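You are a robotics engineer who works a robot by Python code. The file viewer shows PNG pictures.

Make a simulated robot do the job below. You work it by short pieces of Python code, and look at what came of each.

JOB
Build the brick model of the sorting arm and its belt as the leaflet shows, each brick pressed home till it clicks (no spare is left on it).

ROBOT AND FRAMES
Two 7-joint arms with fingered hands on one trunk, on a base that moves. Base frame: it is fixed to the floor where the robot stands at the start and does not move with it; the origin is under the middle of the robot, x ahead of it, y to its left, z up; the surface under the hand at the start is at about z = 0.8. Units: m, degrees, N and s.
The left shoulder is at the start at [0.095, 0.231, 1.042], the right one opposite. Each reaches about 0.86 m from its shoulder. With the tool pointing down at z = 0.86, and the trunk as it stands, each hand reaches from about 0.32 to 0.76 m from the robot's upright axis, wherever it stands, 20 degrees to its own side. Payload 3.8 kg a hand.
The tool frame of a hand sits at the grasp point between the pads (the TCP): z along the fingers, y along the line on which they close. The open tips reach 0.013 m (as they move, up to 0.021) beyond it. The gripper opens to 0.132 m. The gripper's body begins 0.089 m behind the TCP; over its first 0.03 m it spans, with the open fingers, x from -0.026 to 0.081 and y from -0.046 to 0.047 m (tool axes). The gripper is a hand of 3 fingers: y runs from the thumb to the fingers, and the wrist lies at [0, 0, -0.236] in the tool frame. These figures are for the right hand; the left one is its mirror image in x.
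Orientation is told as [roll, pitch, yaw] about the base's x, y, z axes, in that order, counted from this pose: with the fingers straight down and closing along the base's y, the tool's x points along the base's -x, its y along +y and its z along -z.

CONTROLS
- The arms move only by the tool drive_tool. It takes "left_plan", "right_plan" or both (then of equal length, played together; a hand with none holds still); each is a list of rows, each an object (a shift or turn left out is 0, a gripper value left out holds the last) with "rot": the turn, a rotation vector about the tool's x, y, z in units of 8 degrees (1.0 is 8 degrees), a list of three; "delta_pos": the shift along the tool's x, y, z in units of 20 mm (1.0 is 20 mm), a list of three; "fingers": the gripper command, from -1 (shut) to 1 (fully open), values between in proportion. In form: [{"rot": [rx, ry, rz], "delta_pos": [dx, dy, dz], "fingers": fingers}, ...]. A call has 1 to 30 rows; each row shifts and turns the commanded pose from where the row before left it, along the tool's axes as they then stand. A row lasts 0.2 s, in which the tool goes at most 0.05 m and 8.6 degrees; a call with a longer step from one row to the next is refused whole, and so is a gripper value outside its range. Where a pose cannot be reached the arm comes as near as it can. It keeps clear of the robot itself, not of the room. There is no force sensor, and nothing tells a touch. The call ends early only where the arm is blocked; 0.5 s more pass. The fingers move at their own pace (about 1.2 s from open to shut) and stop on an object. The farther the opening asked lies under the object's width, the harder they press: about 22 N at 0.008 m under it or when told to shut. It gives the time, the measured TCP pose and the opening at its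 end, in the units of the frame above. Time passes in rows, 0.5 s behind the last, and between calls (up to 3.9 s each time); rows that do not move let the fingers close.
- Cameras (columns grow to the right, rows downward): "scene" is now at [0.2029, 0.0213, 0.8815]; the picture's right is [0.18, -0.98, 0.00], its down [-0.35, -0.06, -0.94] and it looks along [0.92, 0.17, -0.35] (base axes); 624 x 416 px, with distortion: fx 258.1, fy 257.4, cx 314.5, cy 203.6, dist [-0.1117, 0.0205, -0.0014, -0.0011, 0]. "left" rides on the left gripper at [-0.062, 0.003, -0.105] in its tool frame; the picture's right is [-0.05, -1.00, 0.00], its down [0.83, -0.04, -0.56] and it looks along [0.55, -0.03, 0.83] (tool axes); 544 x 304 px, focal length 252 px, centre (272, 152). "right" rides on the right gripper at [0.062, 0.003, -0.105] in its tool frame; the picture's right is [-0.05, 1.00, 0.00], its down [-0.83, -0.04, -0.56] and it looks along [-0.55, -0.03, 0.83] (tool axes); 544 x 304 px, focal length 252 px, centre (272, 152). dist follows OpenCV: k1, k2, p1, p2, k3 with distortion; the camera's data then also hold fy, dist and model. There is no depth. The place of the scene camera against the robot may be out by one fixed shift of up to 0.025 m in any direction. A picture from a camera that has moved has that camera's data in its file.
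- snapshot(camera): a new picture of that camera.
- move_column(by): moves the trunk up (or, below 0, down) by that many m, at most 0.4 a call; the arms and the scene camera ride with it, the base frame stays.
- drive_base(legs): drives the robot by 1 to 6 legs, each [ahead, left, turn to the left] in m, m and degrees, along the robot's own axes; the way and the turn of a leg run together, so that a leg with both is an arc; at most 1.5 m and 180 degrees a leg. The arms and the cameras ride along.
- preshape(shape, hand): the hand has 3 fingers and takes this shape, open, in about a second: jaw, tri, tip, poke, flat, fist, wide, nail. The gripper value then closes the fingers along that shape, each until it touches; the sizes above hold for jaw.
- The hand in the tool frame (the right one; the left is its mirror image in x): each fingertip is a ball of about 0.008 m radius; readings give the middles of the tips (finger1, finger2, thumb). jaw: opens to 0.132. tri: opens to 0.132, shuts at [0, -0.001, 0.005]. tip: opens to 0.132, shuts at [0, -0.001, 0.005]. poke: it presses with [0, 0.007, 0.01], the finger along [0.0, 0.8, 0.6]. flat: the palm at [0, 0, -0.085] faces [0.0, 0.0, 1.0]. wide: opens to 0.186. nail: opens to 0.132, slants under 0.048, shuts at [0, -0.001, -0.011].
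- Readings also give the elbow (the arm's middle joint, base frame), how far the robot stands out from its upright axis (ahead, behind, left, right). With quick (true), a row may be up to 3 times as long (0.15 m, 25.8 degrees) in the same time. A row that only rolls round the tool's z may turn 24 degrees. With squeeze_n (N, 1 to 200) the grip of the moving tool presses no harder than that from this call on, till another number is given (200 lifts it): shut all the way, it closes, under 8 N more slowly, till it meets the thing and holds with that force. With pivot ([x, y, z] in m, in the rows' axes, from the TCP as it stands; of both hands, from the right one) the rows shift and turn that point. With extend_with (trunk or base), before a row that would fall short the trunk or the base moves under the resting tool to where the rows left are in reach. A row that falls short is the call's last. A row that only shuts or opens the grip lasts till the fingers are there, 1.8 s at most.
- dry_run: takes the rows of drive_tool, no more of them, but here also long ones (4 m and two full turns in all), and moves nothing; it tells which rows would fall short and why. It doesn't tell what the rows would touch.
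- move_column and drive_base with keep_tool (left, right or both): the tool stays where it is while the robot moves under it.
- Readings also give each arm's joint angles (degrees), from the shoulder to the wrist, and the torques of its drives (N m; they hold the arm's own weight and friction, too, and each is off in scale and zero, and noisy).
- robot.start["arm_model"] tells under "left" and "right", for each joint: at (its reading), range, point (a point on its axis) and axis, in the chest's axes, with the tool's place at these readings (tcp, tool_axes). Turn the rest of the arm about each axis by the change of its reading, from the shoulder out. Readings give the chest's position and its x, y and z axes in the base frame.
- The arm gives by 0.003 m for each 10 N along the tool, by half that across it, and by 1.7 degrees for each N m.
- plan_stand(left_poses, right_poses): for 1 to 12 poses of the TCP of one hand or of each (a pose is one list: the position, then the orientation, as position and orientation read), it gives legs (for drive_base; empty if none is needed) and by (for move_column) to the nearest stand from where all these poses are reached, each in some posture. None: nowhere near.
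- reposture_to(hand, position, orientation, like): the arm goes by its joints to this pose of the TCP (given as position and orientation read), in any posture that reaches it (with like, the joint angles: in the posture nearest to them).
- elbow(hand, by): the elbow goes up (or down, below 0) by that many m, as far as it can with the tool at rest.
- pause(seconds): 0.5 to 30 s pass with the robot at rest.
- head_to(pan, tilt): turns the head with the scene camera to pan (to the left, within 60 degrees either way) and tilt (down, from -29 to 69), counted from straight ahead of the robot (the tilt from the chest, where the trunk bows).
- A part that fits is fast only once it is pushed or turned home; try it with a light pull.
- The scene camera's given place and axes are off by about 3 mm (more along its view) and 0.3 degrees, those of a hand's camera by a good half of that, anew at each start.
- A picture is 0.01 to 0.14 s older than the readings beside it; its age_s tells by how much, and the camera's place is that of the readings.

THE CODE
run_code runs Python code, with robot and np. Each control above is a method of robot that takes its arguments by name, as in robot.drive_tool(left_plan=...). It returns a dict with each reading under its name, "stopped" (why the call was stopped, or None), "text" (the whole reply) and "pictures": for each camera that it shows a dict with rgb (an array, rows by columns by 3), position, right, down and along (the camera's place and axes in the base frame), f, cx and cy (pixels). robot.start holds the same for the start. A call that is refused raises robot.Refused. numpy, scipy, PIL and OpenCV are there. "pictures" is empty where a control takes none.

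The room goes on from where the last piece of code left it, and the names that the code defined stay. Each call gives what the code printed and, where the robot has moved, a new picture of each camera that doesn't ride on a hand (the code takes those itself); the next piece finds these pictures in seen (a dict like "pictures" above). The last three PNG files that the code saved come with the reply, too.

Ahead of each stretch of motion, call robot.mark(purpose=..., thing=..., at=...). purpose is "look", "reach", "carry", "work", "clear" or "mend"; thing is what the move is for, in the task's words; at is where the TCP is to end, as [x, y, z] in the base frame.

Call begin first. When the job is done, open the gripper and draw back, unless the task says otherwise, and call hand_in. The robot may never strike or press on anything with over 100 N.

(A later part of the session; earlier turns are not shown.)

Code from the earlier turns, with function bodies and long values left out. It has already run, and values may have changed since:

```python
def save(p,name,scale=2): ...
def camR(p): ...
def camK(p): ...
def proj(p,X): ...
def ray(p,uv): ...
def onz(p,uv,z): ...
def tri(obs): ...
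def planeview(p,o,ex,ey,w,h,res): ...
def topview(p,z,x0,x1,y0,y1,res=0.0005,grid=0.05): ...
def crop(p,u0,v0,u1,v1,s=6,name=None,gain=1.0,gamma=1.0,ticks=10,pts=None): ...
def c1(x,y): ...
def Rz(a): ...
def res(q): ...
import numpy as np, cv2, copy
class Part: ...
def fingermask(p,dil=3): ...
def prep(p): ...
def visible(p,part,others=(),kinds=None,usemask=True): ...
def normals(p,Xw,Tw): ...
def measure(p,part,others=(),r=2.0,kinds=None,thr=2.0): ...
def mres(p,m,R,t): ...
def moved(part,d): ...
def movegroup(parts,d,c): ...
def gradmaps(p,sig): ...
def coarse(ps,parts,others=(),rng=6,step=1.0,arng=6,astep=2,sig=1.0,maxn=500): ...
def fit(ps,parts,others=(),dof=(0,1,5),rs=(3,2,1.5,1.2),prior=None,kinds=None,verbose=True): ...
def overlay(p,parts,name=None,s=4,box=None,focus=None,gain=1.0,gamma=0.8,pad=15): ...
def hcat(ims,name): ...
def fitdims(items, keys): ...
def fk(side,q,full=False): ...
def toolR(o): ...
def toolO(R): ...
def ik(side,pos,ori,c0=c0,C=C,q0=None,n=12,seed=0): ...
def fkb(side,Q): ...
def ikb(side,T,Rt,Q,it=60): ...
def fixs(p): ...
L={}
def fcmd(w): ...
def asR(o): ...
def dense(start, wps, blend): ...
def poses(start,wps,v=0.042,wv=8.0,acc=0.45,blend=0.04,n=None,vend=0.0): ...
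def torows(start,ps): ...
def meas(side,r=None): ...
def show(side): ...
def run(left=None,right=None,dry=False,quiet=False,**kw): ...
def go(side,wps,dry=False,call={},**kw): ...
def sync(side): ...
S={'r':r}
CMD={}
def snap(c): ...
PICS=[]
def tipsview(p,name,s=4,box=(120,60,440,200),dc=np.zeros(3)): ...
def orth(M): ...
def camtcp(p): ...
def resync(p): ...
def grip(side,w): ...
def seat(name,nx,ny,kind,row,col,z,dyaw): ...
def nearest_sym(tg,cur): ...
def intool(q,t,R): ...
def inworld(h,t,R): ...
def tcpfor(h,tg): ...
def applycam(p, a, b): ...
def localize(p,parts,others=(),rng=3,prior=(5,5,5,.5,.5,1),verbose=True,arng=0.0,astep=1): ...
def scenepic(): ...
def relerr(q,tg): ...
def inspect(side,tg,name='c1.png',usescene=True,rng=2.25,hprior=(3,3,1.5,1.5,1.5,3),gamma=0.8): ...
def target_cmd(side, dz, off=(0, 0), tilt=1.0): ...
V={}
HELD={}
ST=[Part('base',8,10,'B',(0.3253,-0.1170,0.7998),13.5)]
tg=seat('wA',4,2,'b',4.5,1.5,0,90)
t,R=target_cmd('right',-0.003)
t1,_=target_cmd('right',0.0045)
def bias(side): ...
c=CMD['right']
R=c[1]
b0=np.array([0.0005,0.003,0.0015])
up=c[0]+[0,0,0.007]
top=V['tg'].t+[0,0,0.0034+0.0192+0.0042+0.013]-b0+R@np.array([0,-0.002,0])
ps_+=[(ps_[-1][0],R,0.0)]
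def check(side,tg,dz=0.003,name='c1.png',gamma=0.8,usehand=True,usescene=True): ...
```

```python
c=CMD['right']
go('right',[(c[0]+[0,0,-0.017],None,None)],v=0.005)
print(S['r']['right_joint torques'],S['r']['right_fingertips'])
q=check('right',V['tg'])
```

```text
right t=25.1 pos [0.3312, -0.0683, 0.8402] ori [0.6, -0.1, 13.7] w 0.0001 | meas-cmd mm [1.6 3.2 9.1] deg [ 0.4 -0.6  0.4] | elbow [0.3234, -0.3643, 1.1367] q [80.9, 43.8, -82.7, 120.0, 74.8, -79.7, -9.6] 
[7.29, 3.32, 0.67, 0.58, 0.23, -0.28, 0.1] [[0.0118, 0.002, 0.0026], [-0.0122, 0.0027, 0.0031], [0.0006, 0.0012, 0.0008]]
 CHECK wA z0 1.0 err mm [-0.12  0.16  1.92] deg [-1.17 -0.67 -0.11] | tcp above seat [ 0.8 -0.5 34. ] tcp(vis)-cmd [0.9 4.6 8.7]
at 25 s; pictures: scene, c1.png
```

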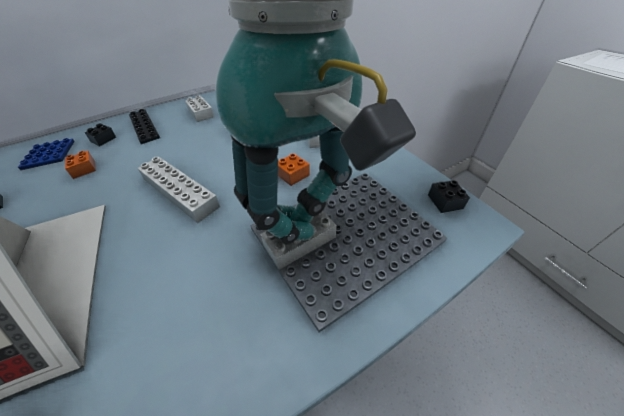

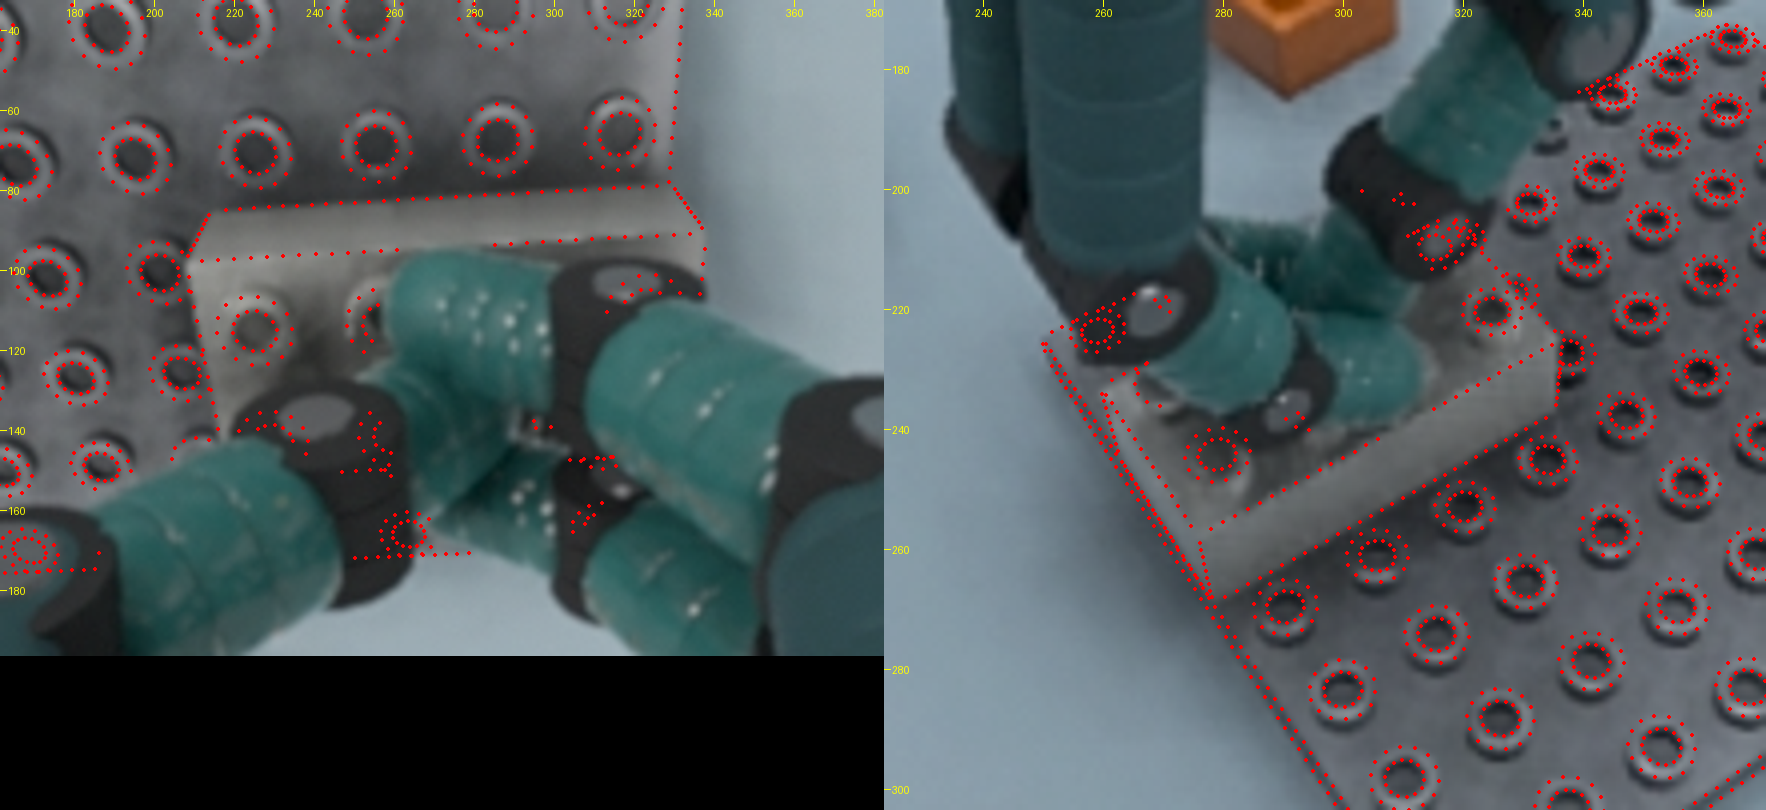

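```python
c=CMD['right']
go('right',[(c[0]+[0,-0.001,-0.006],None,None)],v=0.004)
print(S['r']['right_joint torques'],S['r']['right_fingertips'])
q=check('right',V['tg'])
```

```text
right t=26.4 pos [0.332, -0.0678, 0.839] ori [0.6, 0.0, 13.7] w 0.0001 | meas-cmd mm [ 2.4  4.7 13.9] deg [ 0.4 -0.5  0.4] | elbow [0.3208, -0.3644, 1.1353] q [80.7, 43.7, -82.7, 119.6, 74.8, -79.5, -9.9] 
[4.75, 2.7, -1.49, -0.68, -0.35, 0.08, 0.1] [[0.0118, 0.002, 0.0026], [-0.0122, 0.0027, 0.0031], [-0.0005, 0.0004, 0.0011]]
 CHECK wA z0 0.5 err mm [-0.14  0.18  0.7 ] deg [ 0.63  0.36 -0.24] | tcp above seat [ 1.4 -0.8 32.7] tcp(vis)-cmd [ 1.5  5.5 13.4]
at 26 s; pictures: scene, c1.png
```

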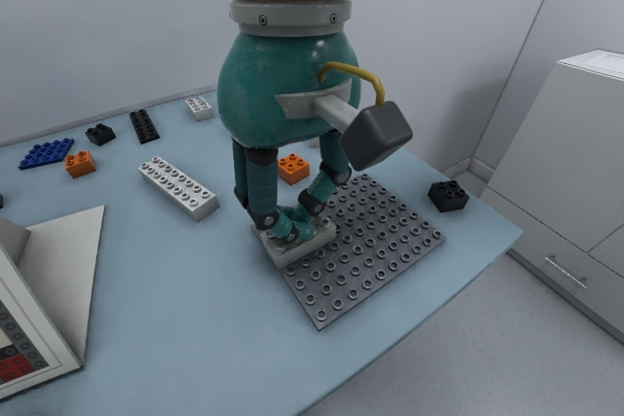

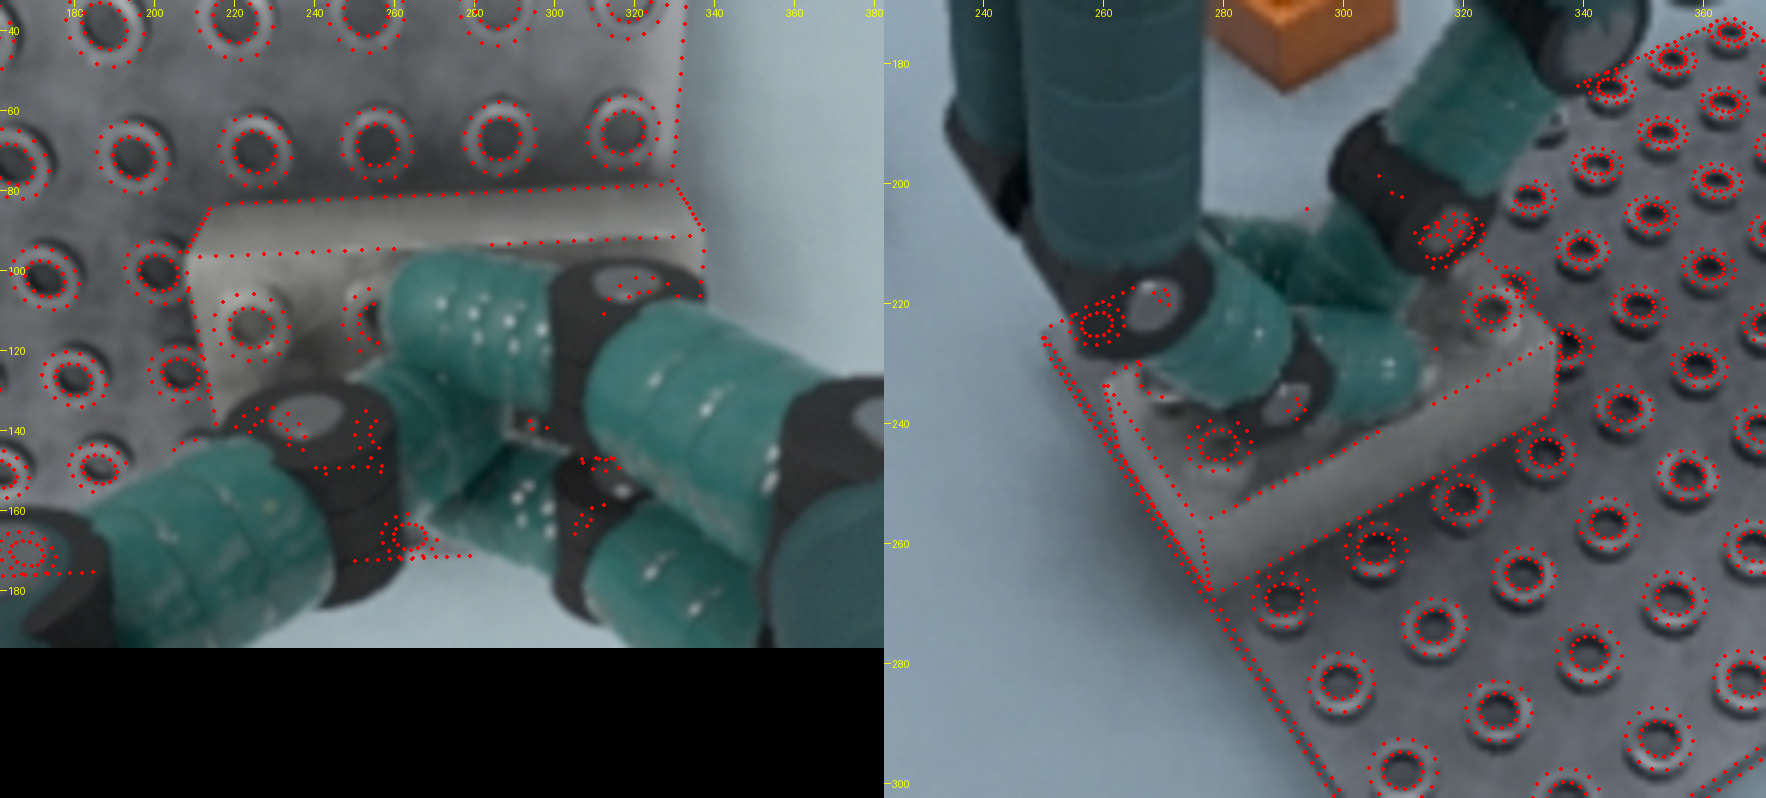

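```python
def force(side,tau0,r=None):
    r=r or S['r']; C=np.array(r['chest axes']).T; t,R,pts,ax=fkb(side,np.array([r[side+'_joint angles']],float))
    J=(np.cross(ax[0],t[0]-pts[0]))@C.T
    d=np.array(r[side+'_joint torques'])-tau0
    return np.round(-np.linalg.lstsq(J,d,rcond=None)[0],1)
tau0=np.array([13.0,3.7,6.6,1.4,0,0.08,0.08]); print(force('right',tau0))
c=CMD['right']
go('right',[(c[0]+[0,-0.0005,-0.004],None,None)],v=0.004)
print(force('right',tau0),S['r']['right_fingertips'])
q=check('right',V['tg'])
```

```text
[-0.6 -0.2 27.6]
right t=27.3 pos [0.3314, -0.0675, 0.838] ori [0.7, -0.2, 13.7] w 0.0001 | meas-cmd mm [ 1.8  5.5 16.9] deg [ 0.5 -0.7  0.4] | elbow [0.3247, -0.3655, 1.1333] q [80.5, 43.8, -82.8, 119.6, 74.4, -79.3, -10.1] 
[-2.5  0.3 35. ] [[0.0119, 0.0012, 0.0014], [-0.0124, 0.0024, 0.0017], [-0.0005, 0.0004, 0.0011]]
 CHECK wA z0 0.5 err mm [-0.02  0.09  0.42] deg [ 0.46  0.21 -0.24] | tcp above seat [ 1.5 -0.4 31.7] tcp(vis)-cmd [ 1.6  6.4 16.4]
at 27 s; pictures: scene, c1.png
```

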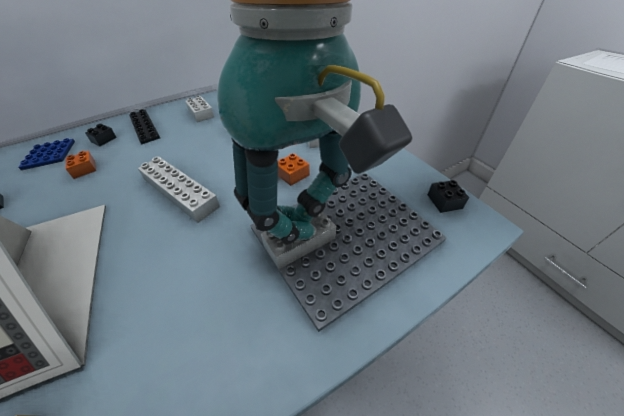

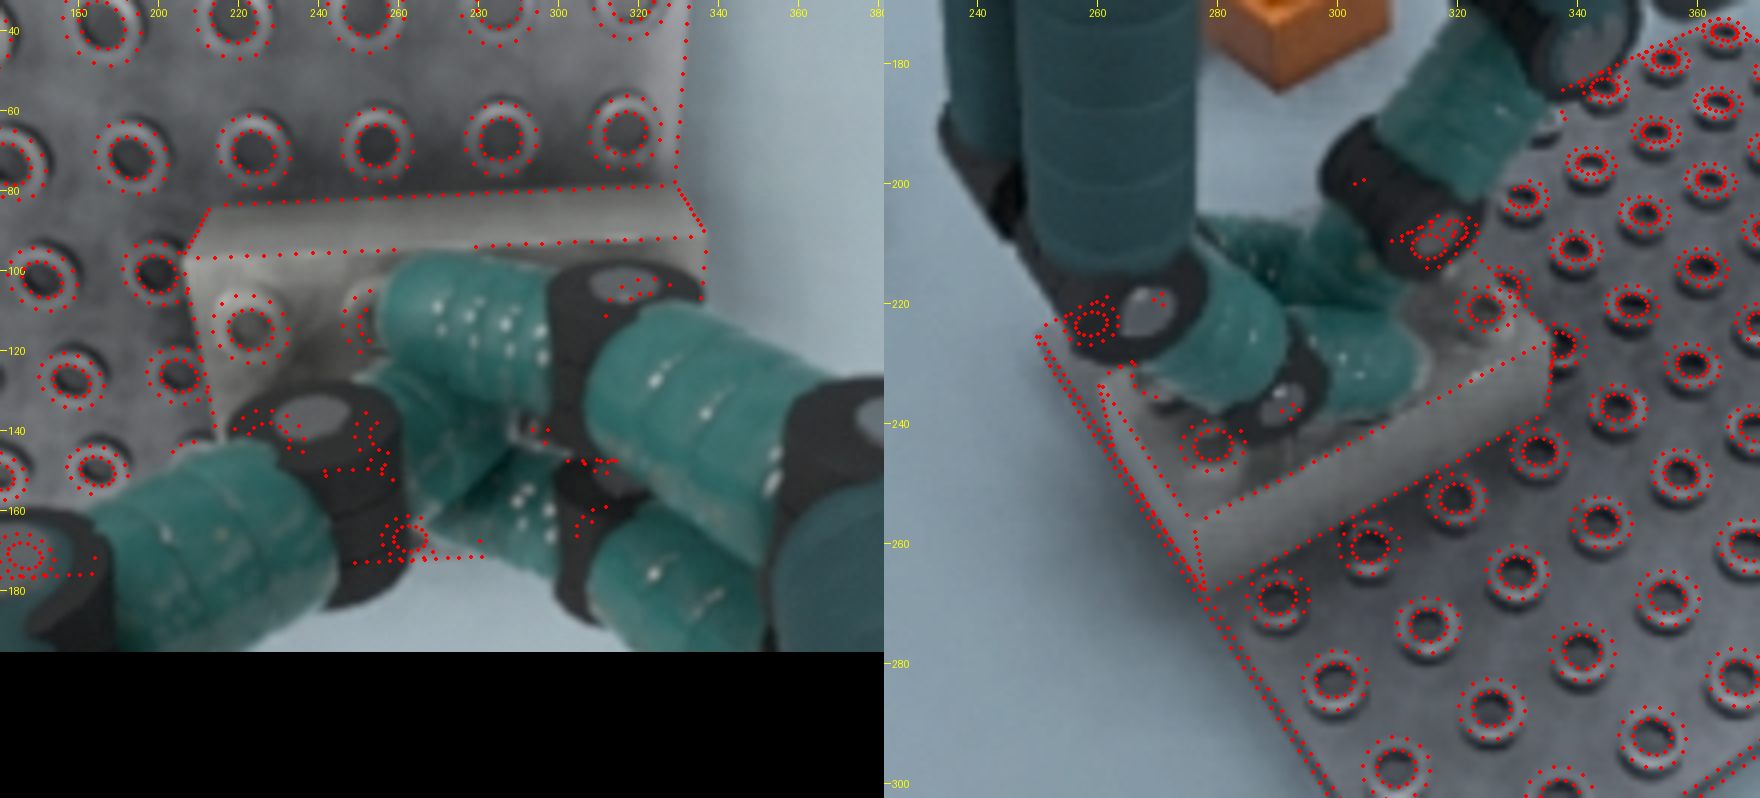

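```python
c=CMD['right']
go('right',[(c[0]+[0,-0.0005,-0.004],None,None)],v=0.004)
print(force('right',tau0),S['r']['right_fingertips'])
q=check('right',V['tg'])
sp=[p for p in PICS if p['cam']=='scene'][-5:]
hcat([crop(p,255,215,345,280,4,None,1.4,0.8,0) for p in sp],'c2.png')
```

```text
right t=28.0 pos [0.3315, -0.0676, 0.8379] ori [0.8, -0.3, 13.6] w 0.0001 | meas-cmd mm [ 1.9  5.9 20.8] deg [ 0.6 -0.7  0.3] | elbow [0.3234, -0.367, 1.1301] q [80.4, 43.9, -82.7, 119.5, 74.4, -79.1, -10.1] 
[-3.1 -0.  45.8] [[0.0119, 0.0012, 0.0014], [-0.0124, 0.0024, 0.0017], [-0.0005, 0.0004, 0.0011]]
 CHECK wA z0 0.5 err mm [-0.04  0.16  0.58] deg [ 0.76  0.16 -0.14] | tcp above seat [ 1.6 -0.5 31.6] tcp(vis)-cmd [ 1.7  6.8 20.4]
at 28 s; pictures: scene, c1.png, c2.png
```

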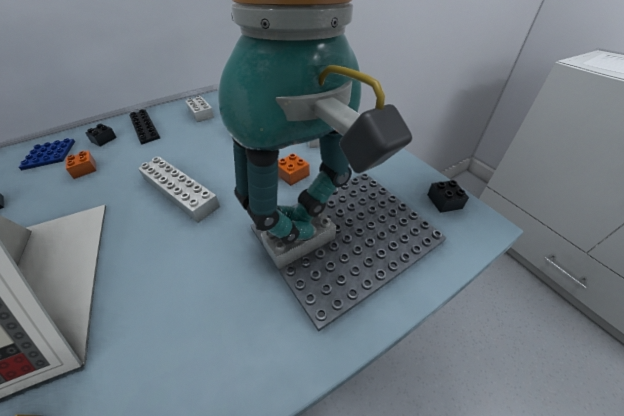

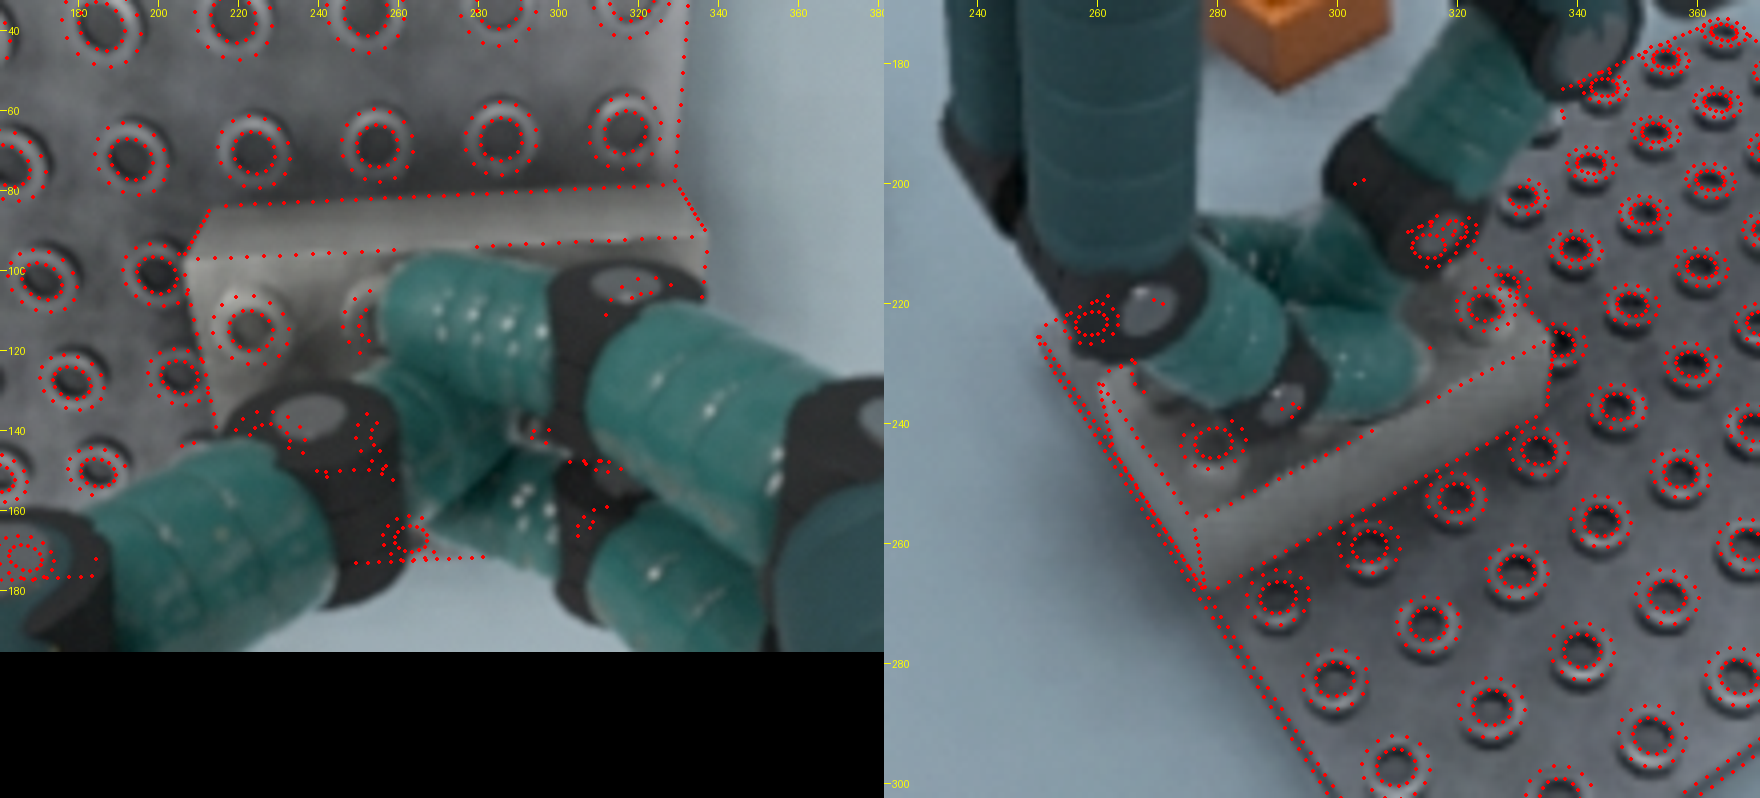

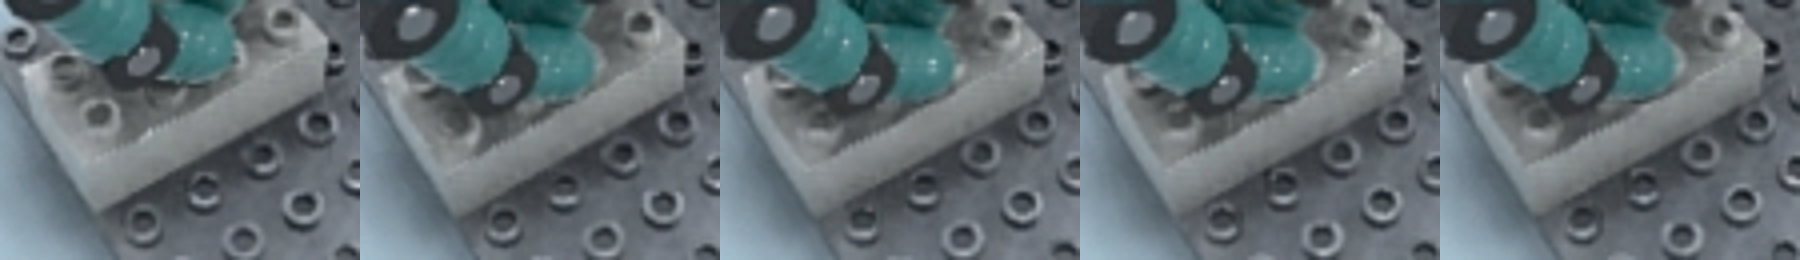

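```python
ST.append(V['tg'])
c=CMD['right']; CMD['right']=(c[0]+[0.0007,0.0027,0.0016],c[1],c[2]); c=CMD['right']
robot.mark(purpose="reach", thing="white 2x4 brick (step 2)", at=[0.5875,-0.161,0.818])
go('right',[([c[0][0],c[0][1],0.885],13.5,0.0),([0.565,-0.153,0.885],None,0.080),([0.5875,-0.161,0.858],50,0.080)],blend=0.035)
def scheck(names,name='c2.png',s=6,gamma=0.8,extra=()):
    ps=scenepic(); b=localize(ps,[o for o in ST if o.name not in names],[o for o in ST if o.name in names]+list(extra),rng=2.25); qs=[]
    for o in ST:
        if o.name in names:
            oth=[x for x in ST if x is not o]+list(extra)
            q=fit([b],[o],oth,dof=(2,),rs=(3,2,1.2),verbose=False)[0]; q3=fit([b],[q],oth,dof=(2,3,4),rs=(1.5,1.2),verbose=False)[0]; e=relerr(q3,o)
            print(' SEAT',o.name,'dz %.2f mm'%((q.t[2]-o.t[2])*1e3),'| with tilt dz %.2f'%e[0][2],np.round(e[1][:2],2)); qs.append(q)
    hcat([overlay(b,ST,None,s,focus=qs,pad=25,gamma=gamma),crop(b,*fbox(b,qs,25),s,None,1.0,gamma,0)],name); return b
def fbox(p,qs,pad):
    F=np.vstack([proj(p,q.w(q.lines().reshape(-1,3))) for q in qs]); H,W=p['rgb'].shape[:2]
    return [int(max(0,F[:,0].min()-pad)),int(max(0,F[:,1].min()-pad)),int(min(W,F[:,0].max()+pad)),int(min(H,F[:,1].max()+pad))]
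b=scheck(['wA'])
def look(side,key,rng=6,arng=6,name='c1.png',gamma=0.8,z=0.7998):
    ph=snap(side); q=L[key].copy(); q.t[2]=z
    q=coarse([ph],[q],rng=rng,arng=arng); q=fit([ph],q,dof=(0,1,2,5),prior=(9,9,1.5,9))[0]
    t,R=camtcp(ph); print(' tcp(cam)-cmd',np.round((t-CMD[side][0])*1e3,1),'part in tool',np.round(R.T@(q.t-t)*1e3,1))
    overlay(ph,[q],name,3,box=[0,0,544,304],gamma=gamma); V.update(ph=ph,lq=q,lt=t,lR=R); return q
q=look('right','wB')
```

```text
right t=30.6 pos [0.5891, -0.1594, 0.8563] ori [0.2, 0.1, 50.2] w 0.0791 | meas-cmd mm [ 1.6  1.6 -1.7] deg [0.1 0.2 0.2] | elbow [0.3415, -0.3166, 1.1478] q [85.4, 36.4, -77.1, 57.4, 88.6, -79.9, -102.0] 
 loc scene shift mm [-0.67 -2.85  0.06] deg [-0.03  0.03  0.12]
 SEAT wA dz 0.11 mm | with tilt dz 0.30 [-0.21 -0.35]
 fit wB t=[ 0.5901 -0.1625  0.8002] yaw=-40.33 tilt=[0. 0.] n=407/426 rms=0.19 sd [0.06 0.06 0.17 0.1 ]
 tcp(cam)-cmd [1.7 0.1 0. ] part in tool [ 0.5 -1.9 57.8]
at 31 s; pictures: scene, c2.png, c1.png
```

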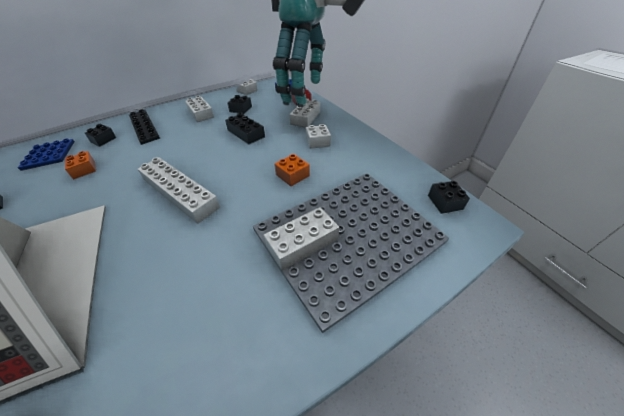

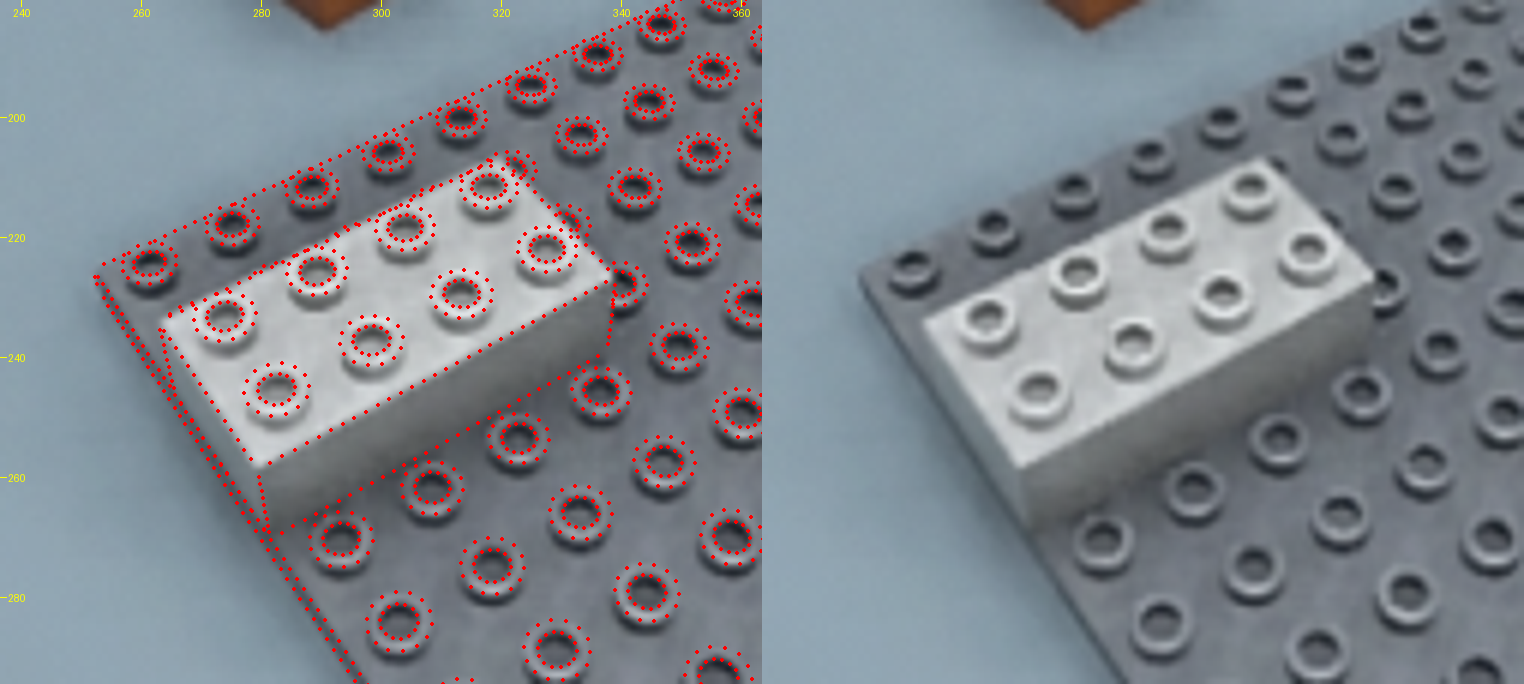

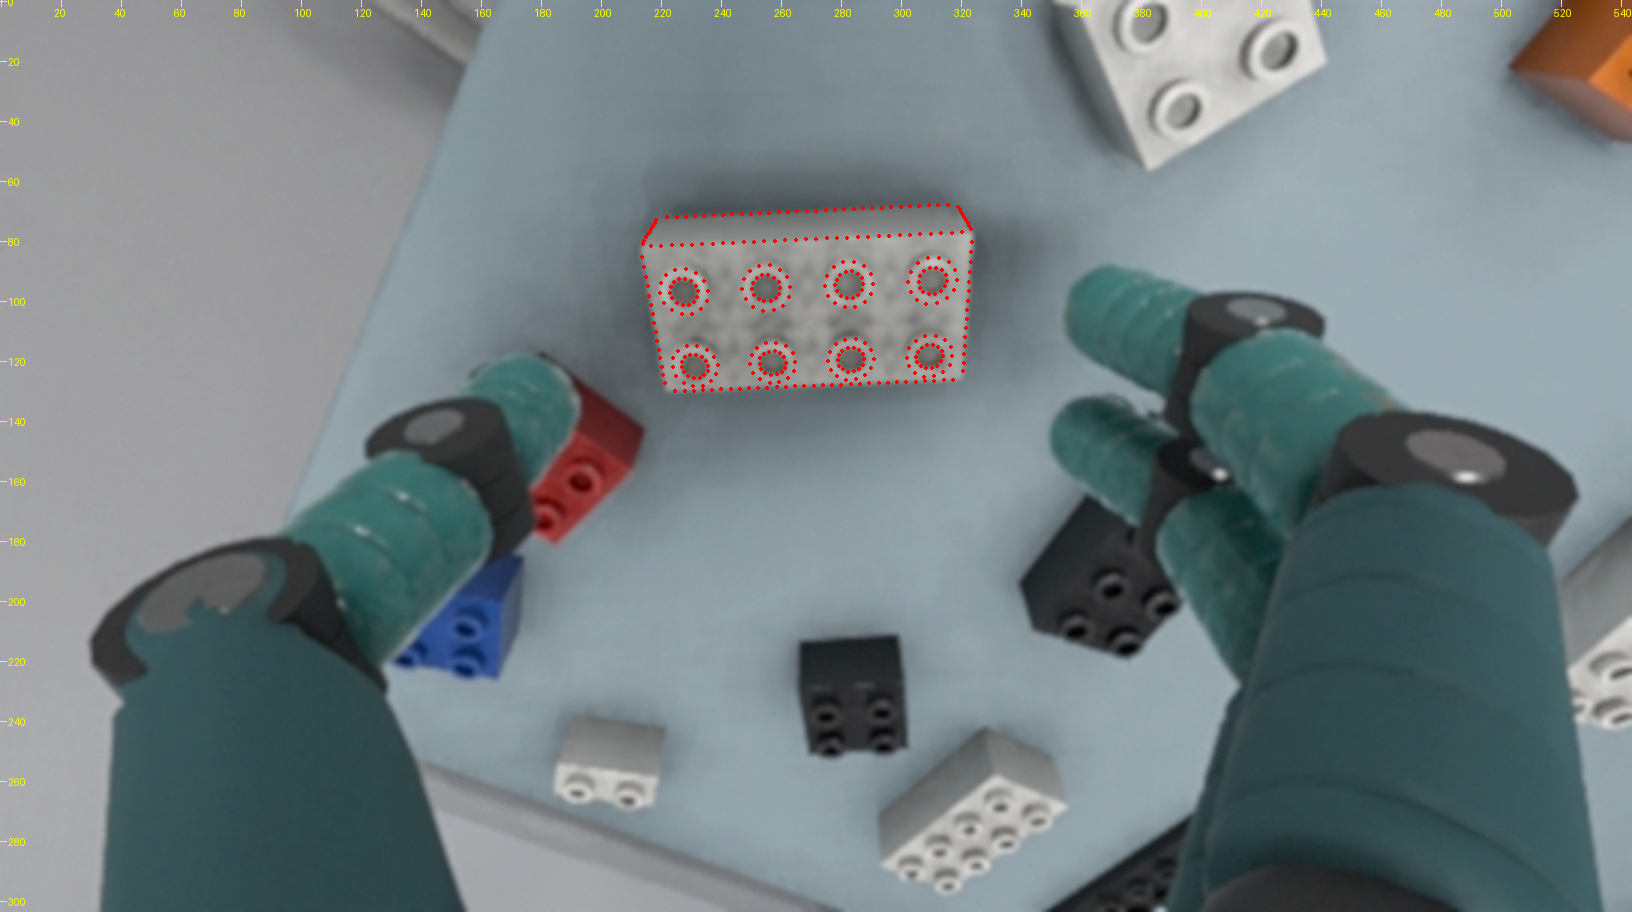

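```python
lib4=r'''
def track(rng=3,arng=0,extra=(),astep=1):
    ps=scenepic(); prep(ps); g=coarse([ps],ST,extra,rng=rng,step=0.75 if rng<5 else 1.5,arng=arng,astep=astep)
    g=fit([ps],g,extra,dof=(0,1,5),rs=(2.5,1.5,1.2),verbose=False)
    print(' plate now',g[0],'moved',np.round((g[0].t-ST[0].t)*1e3,1),round(g[0].yaw-ST[0].yaw,2)); ST[:]=g; return ps
def handyaw(side,q,axis=None):
    # hand yaw nearest the present one with the closing line along one of the part's axes
    y0=toolO(CMD[side][1])[2]; c=np.array([q.yaw+90*k for k in range(-6,7)]); return c[np.abs(c-y0).argmin()]
def pick(side,hg=0.0182,off=(0,0),wclose=0.0,call={}):
    q,t,R=V['lq'],V['lt'],V['lR']; c=CMD[side]; dy=handyaw(side,q)-toolO(R)[2]; R2=toolR([0,0,toolO(c[1])[2]+dy])
    goal=c[0]+(q.t+[0,0,hg]-t)+R2@np.array([off[0],off[1],0])
    ps_=poses(c,[([goal[0],goal[1],max(goal[2]+0.012,c[0][2]-0.014)],R2,None),(goal,R2,None)],v=0.022,blend=0.01)
    run(**{side:ps_+[(goal,R2,wclose)]},**call); print(' tips',S['r'][side+'_fingertips'])
    ph=snap(side); t,R=camtcp(ph); h=q.copy(); g=inworld(intool(q,q.t+[0,0,hg]+R2@np.array([off[0],off[1],0]),toolR([0,0,handyaw(side,q)])),t,R)
    g=coarse([ph],[g],rng=3,step=0.75,arng=2,astep=1); g=fit([ph],g,dof=range(6),prior=(5,5,1.5,1,1,5),rs=(2.5,1.5,1.2))[0]
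    HELD[side]=intool(g,t,R); print(' held',np.round(HELD[side].t*1e3,2),np.round(np.degrees(HELD[side].R[:2,2]),2)); V['gph']=ph; V['g']=g
    return g
'''
open('lib4.py','w').write(lib4); exec(lib4)
track()
g=pick('right')
tg=nearest_sym(seat('wB',4,2,'b',2.5,1.5,0,90),inworld(HELD['right'],np.zeros(3),toolR([0,0,13.5])))
t,R=tcpfor(HELD['right'],tg); print(t,toolO(R))
robot.mark(purpose="carry", thing="white 2x4 brick (step 2)", at=[float(x) for x in t])
c=CMD['right'][0]; yaw=toolO(R)[2]; vv=ST[0].R[:,0]
go('right',[(c+[0,0,0.06],None,None),(t-vv*0.005+[0,0,0.055],yaw,None),(t-vv*0.004+[0,0,0.0105],yaw,None)],blend=0.025)
q=inspect('right',tg)
```

```text
plate now base t=[ 0.3247 -0.1199  0.7998] yaw=13.61 tilt=[0. 0.] moved [-0.6 -2.9  0. ] 0.11
right t=33.5 pos [0.5874, -0.1641, 0.8206] ori [0.0, 0.1, 50.0] w 0.0577 | meas-cmd mm [-1.  -1.5  2.2] deg [-0.1  0.1  0.5] | elbow [0.3402, -0.3113, 1.1273] q [82.2, 34.3, -77.5, 54.6, 86.7, -76.7, -103.2] 
 tips [[0.0119, 0.0365, 0.0048], [-0.012, 0.0365, 0.0054], [-0.0004, -0.0381, 0.0045]]
 fit wB t=[ 0.5909 -0.1614  0.8006] yaw=-39.94 tilt=[0.07 0.3 ] n=369/396 rms=0.23 sd [0.1  0.08 0.13 0.2  0.2  0.14]
 held [-2.4  -1.43 18.64] [-0.15  0.16]
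[ 0.29511968 -0.07622396  0.82443849] [ 0.1584964  -0.15304478 13.60488061]
right t=36.3 pos [0.2895, -0.0809, 0.8354] ori [-0.2, 0.1, 13.8] w 0.0576 | meas-cmd mm [-1.7 -3.7  0.5] deg [-0.2  0.   0.2] | elbow [0.3188, -0.3679, 1.1271] q [78.9, 44.7, -83.9, 128.0, 71.2, -81.6, -2.7] 
 loc right shift mm [1.02 0.18 1.64] deg [-0.06  0.19  0.03]
 hand only: err v,w,z mm [-7.09 -1.15  9.3 ] deg [-0.46  3.98  0.36]
 loc scene shift mm [-0.28  0.29  0.49] deg [ 0.16 -0.02  0.02]
 fit wB t=[ 0.2911 -0.08    0.8144] yaw=-76.05 tilt=[5.16 2.25] n=709/747 rms=0.27 sd [0.1  0.07 0.12 0.2  0.18 0.13]
 both     : err v,w,z mm [-7.28 -1.35  8.61] deg [-0.96  5.56  0.29]
 in hand [-1.23 -1.68 21.08] change [ 1.18 -0.25  2.44] [ 0.57  5.4  -0.19]
 tcp(vis)-cmd [-1.77 -1.43  0.54] [-0.22 -0.05  0.11]
at 36 s; pictures: scene, c1.png
```

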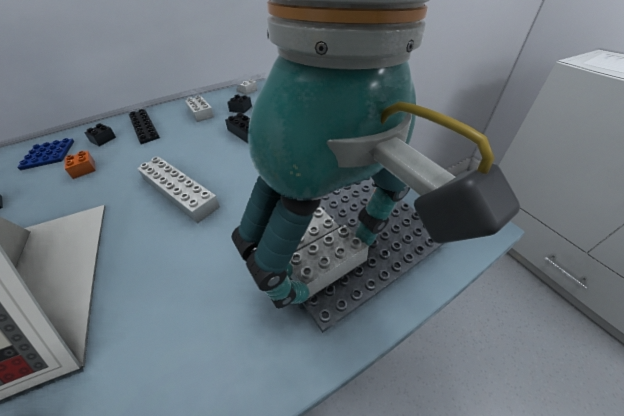

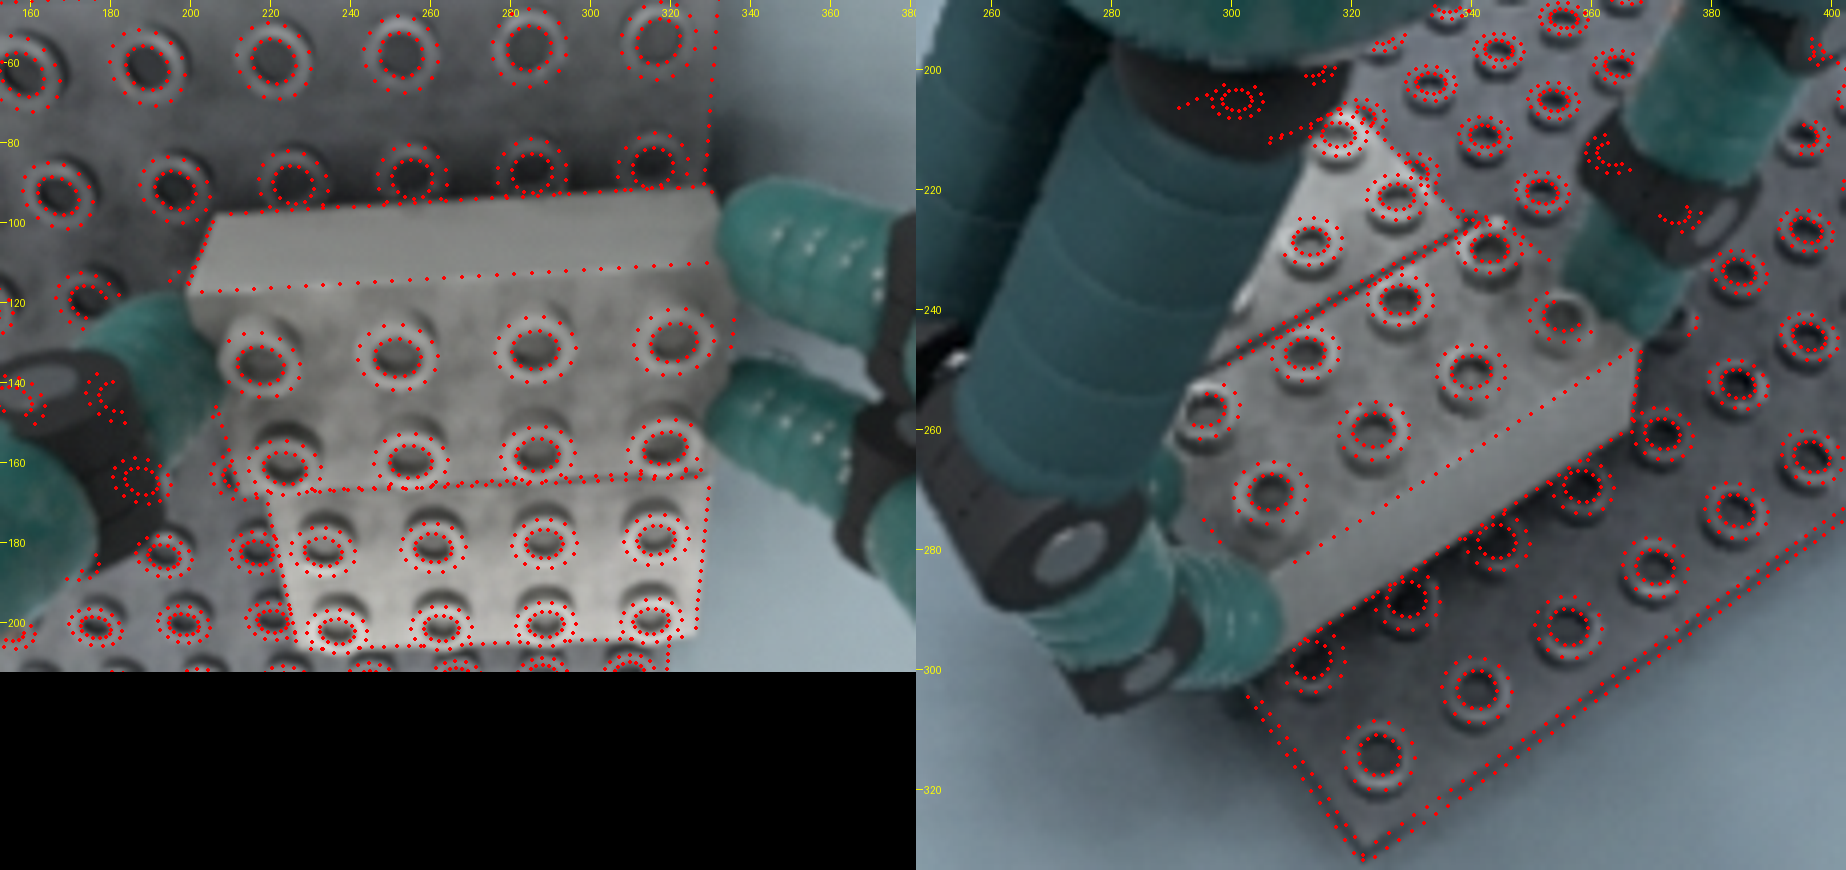

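```python
q=inspect('right',tg,hprior=(3,3,3,3,3,3))
r=robot.snapshot(camera='right'); print(r['text'])
```

```text
loc right shift mm [1.02 0.18 1.64] deg [-0.06  0.19  0.03]
 hand only: err v,w,z mm [-7.38 -1.35  8.75] deg [-1.01  5.65  0.27]
 loc scene shift mm [-0.28  0.29  0.5 ] deg [ 0.16 -0.04  0.03]
 fit wB t=[ 0.291  -0.08    0.8144] yaw=-76.03 tilt=[5.24 2.27] n=718/749 rms=0.27 sd [0.1  0.07 0.12 0.2  0.18 0.13]
 both     : err v,w,z mm [-7.31 -1.34  8.63] deg [-0.96  5.64  0.3 ]
 in hand [-1.2  -1.67 21.06] change [ 0.03  0.01 -0.02] [ 0.    0.08 -0.02]
 tcp(vis)-cmd [-1.77 -1.43  0.54] [-0.22 -0.05  0.11]
taken
at 36 s; pictures: c1.png
```

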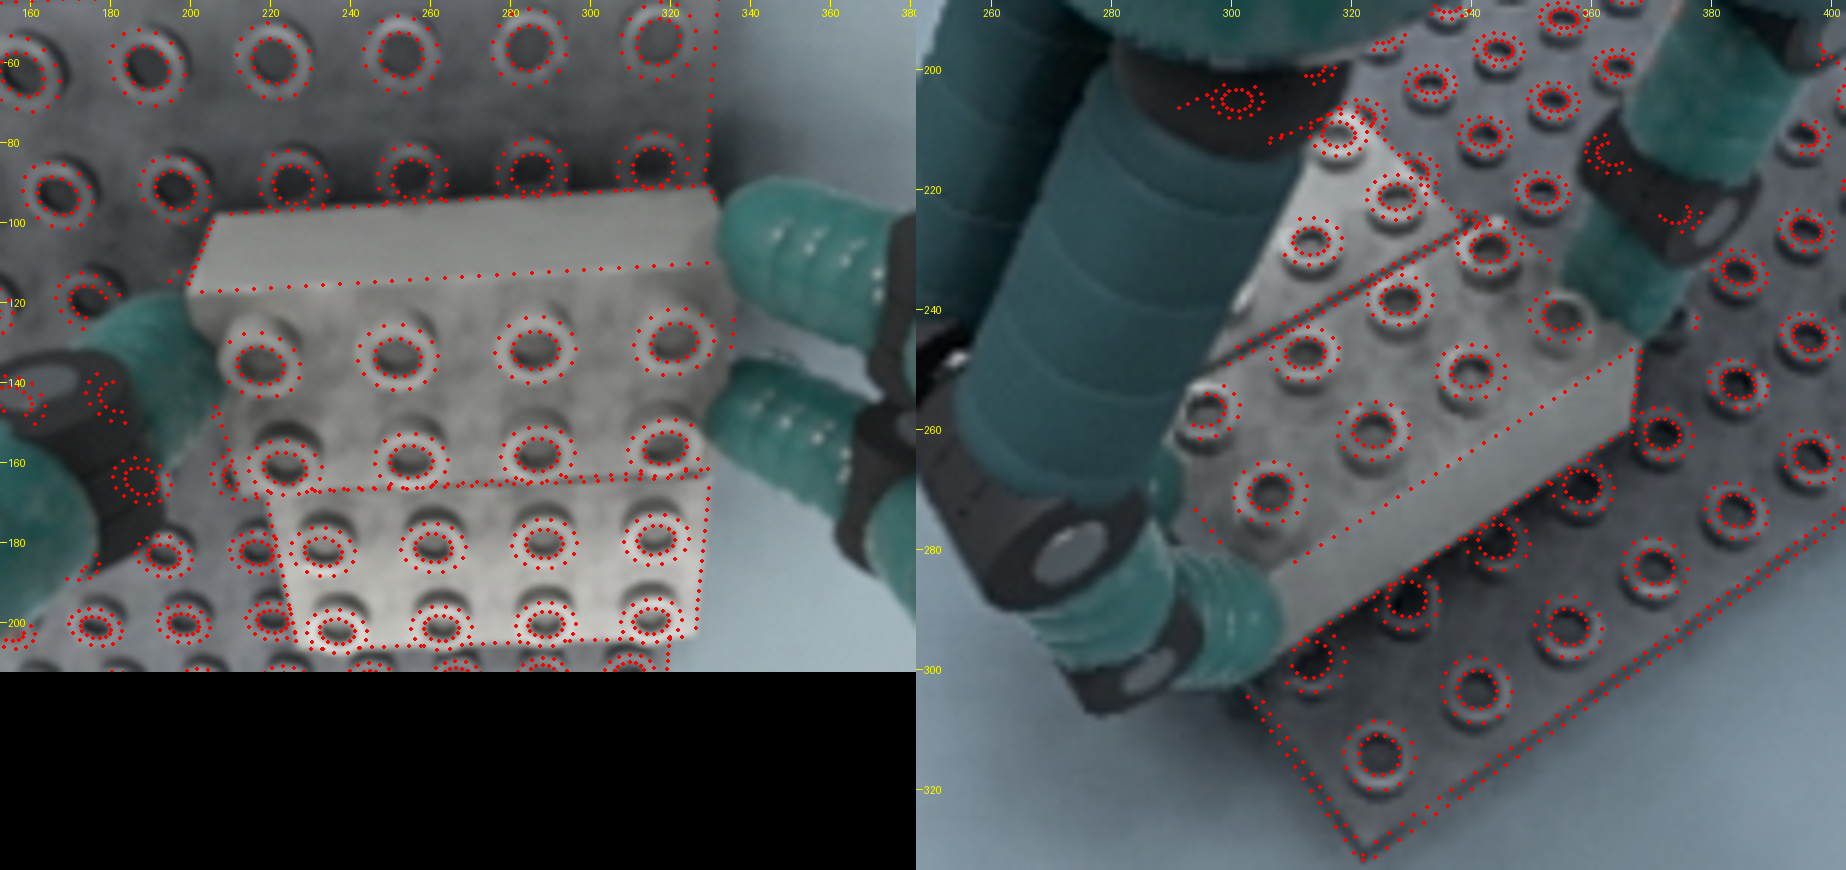

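```python
t,R=target_cmd('right',0.0058,off=(-0.0015,0))
print(t,toolO(R))
go('right',[(t+[0,0,0.0015],R,None),(t,R,None)],v=0.005,wv=3,blend=0.001)
q=inspect('right',tg,hprior=(3,3,3,3,3,3))
```

```text
[ 0.29465025 -0.07530901  0.83191882] [ 0.98149693 -5.63211454 13.25218413]
right t=37.6 pos [0.2953, -0.0781, 0.8331] ori [0.6, -5.8, 13.7] w 0.0576 | meas-cmd mm [ 0.6 -2.8  1.2] deg [-0.3 -0.3  0.4] | elbow [0.3167, -0.3754, 1.1247] q [77.7, 45.3, -85.0, 131.3, 63.0, -81.0, 0.9] 
 loc right shift mm [ 0.41 -1.05  0.63] deg [ 0.04  0.2  -0.04]
 hand only: err v,w,z mm [0.29 0.69 5.56] deg [-0.06 -1.01  0.25]
 loc scene shift mm [0.26 0.08 0.28] deg [ 0.06 -0.14 -0.02]
 fit wB t=[ 0.2982 -0.0762  0.8111] yaw=-76.08 tilt=[-0.95 -0.14] n=682/707 rms=0.25 sd [0.11 0.07 0.11 0.2  0.18 0.14]
 both     : err v,w,z mm [0.51 0.67 5.3 ] deg [-0.09 -0.96  0.3 ]
 in hand [-1.4  -1.69 21.  ] change [-0.2  -0.02 -0.05] [-0.05 -0.64  0.05]
 tcp(vis)-cmd [-0.3  -0.32 -0.06] [-0.29 -0.4   0.44]
at 38 s; pictures: scene, c1.png
```

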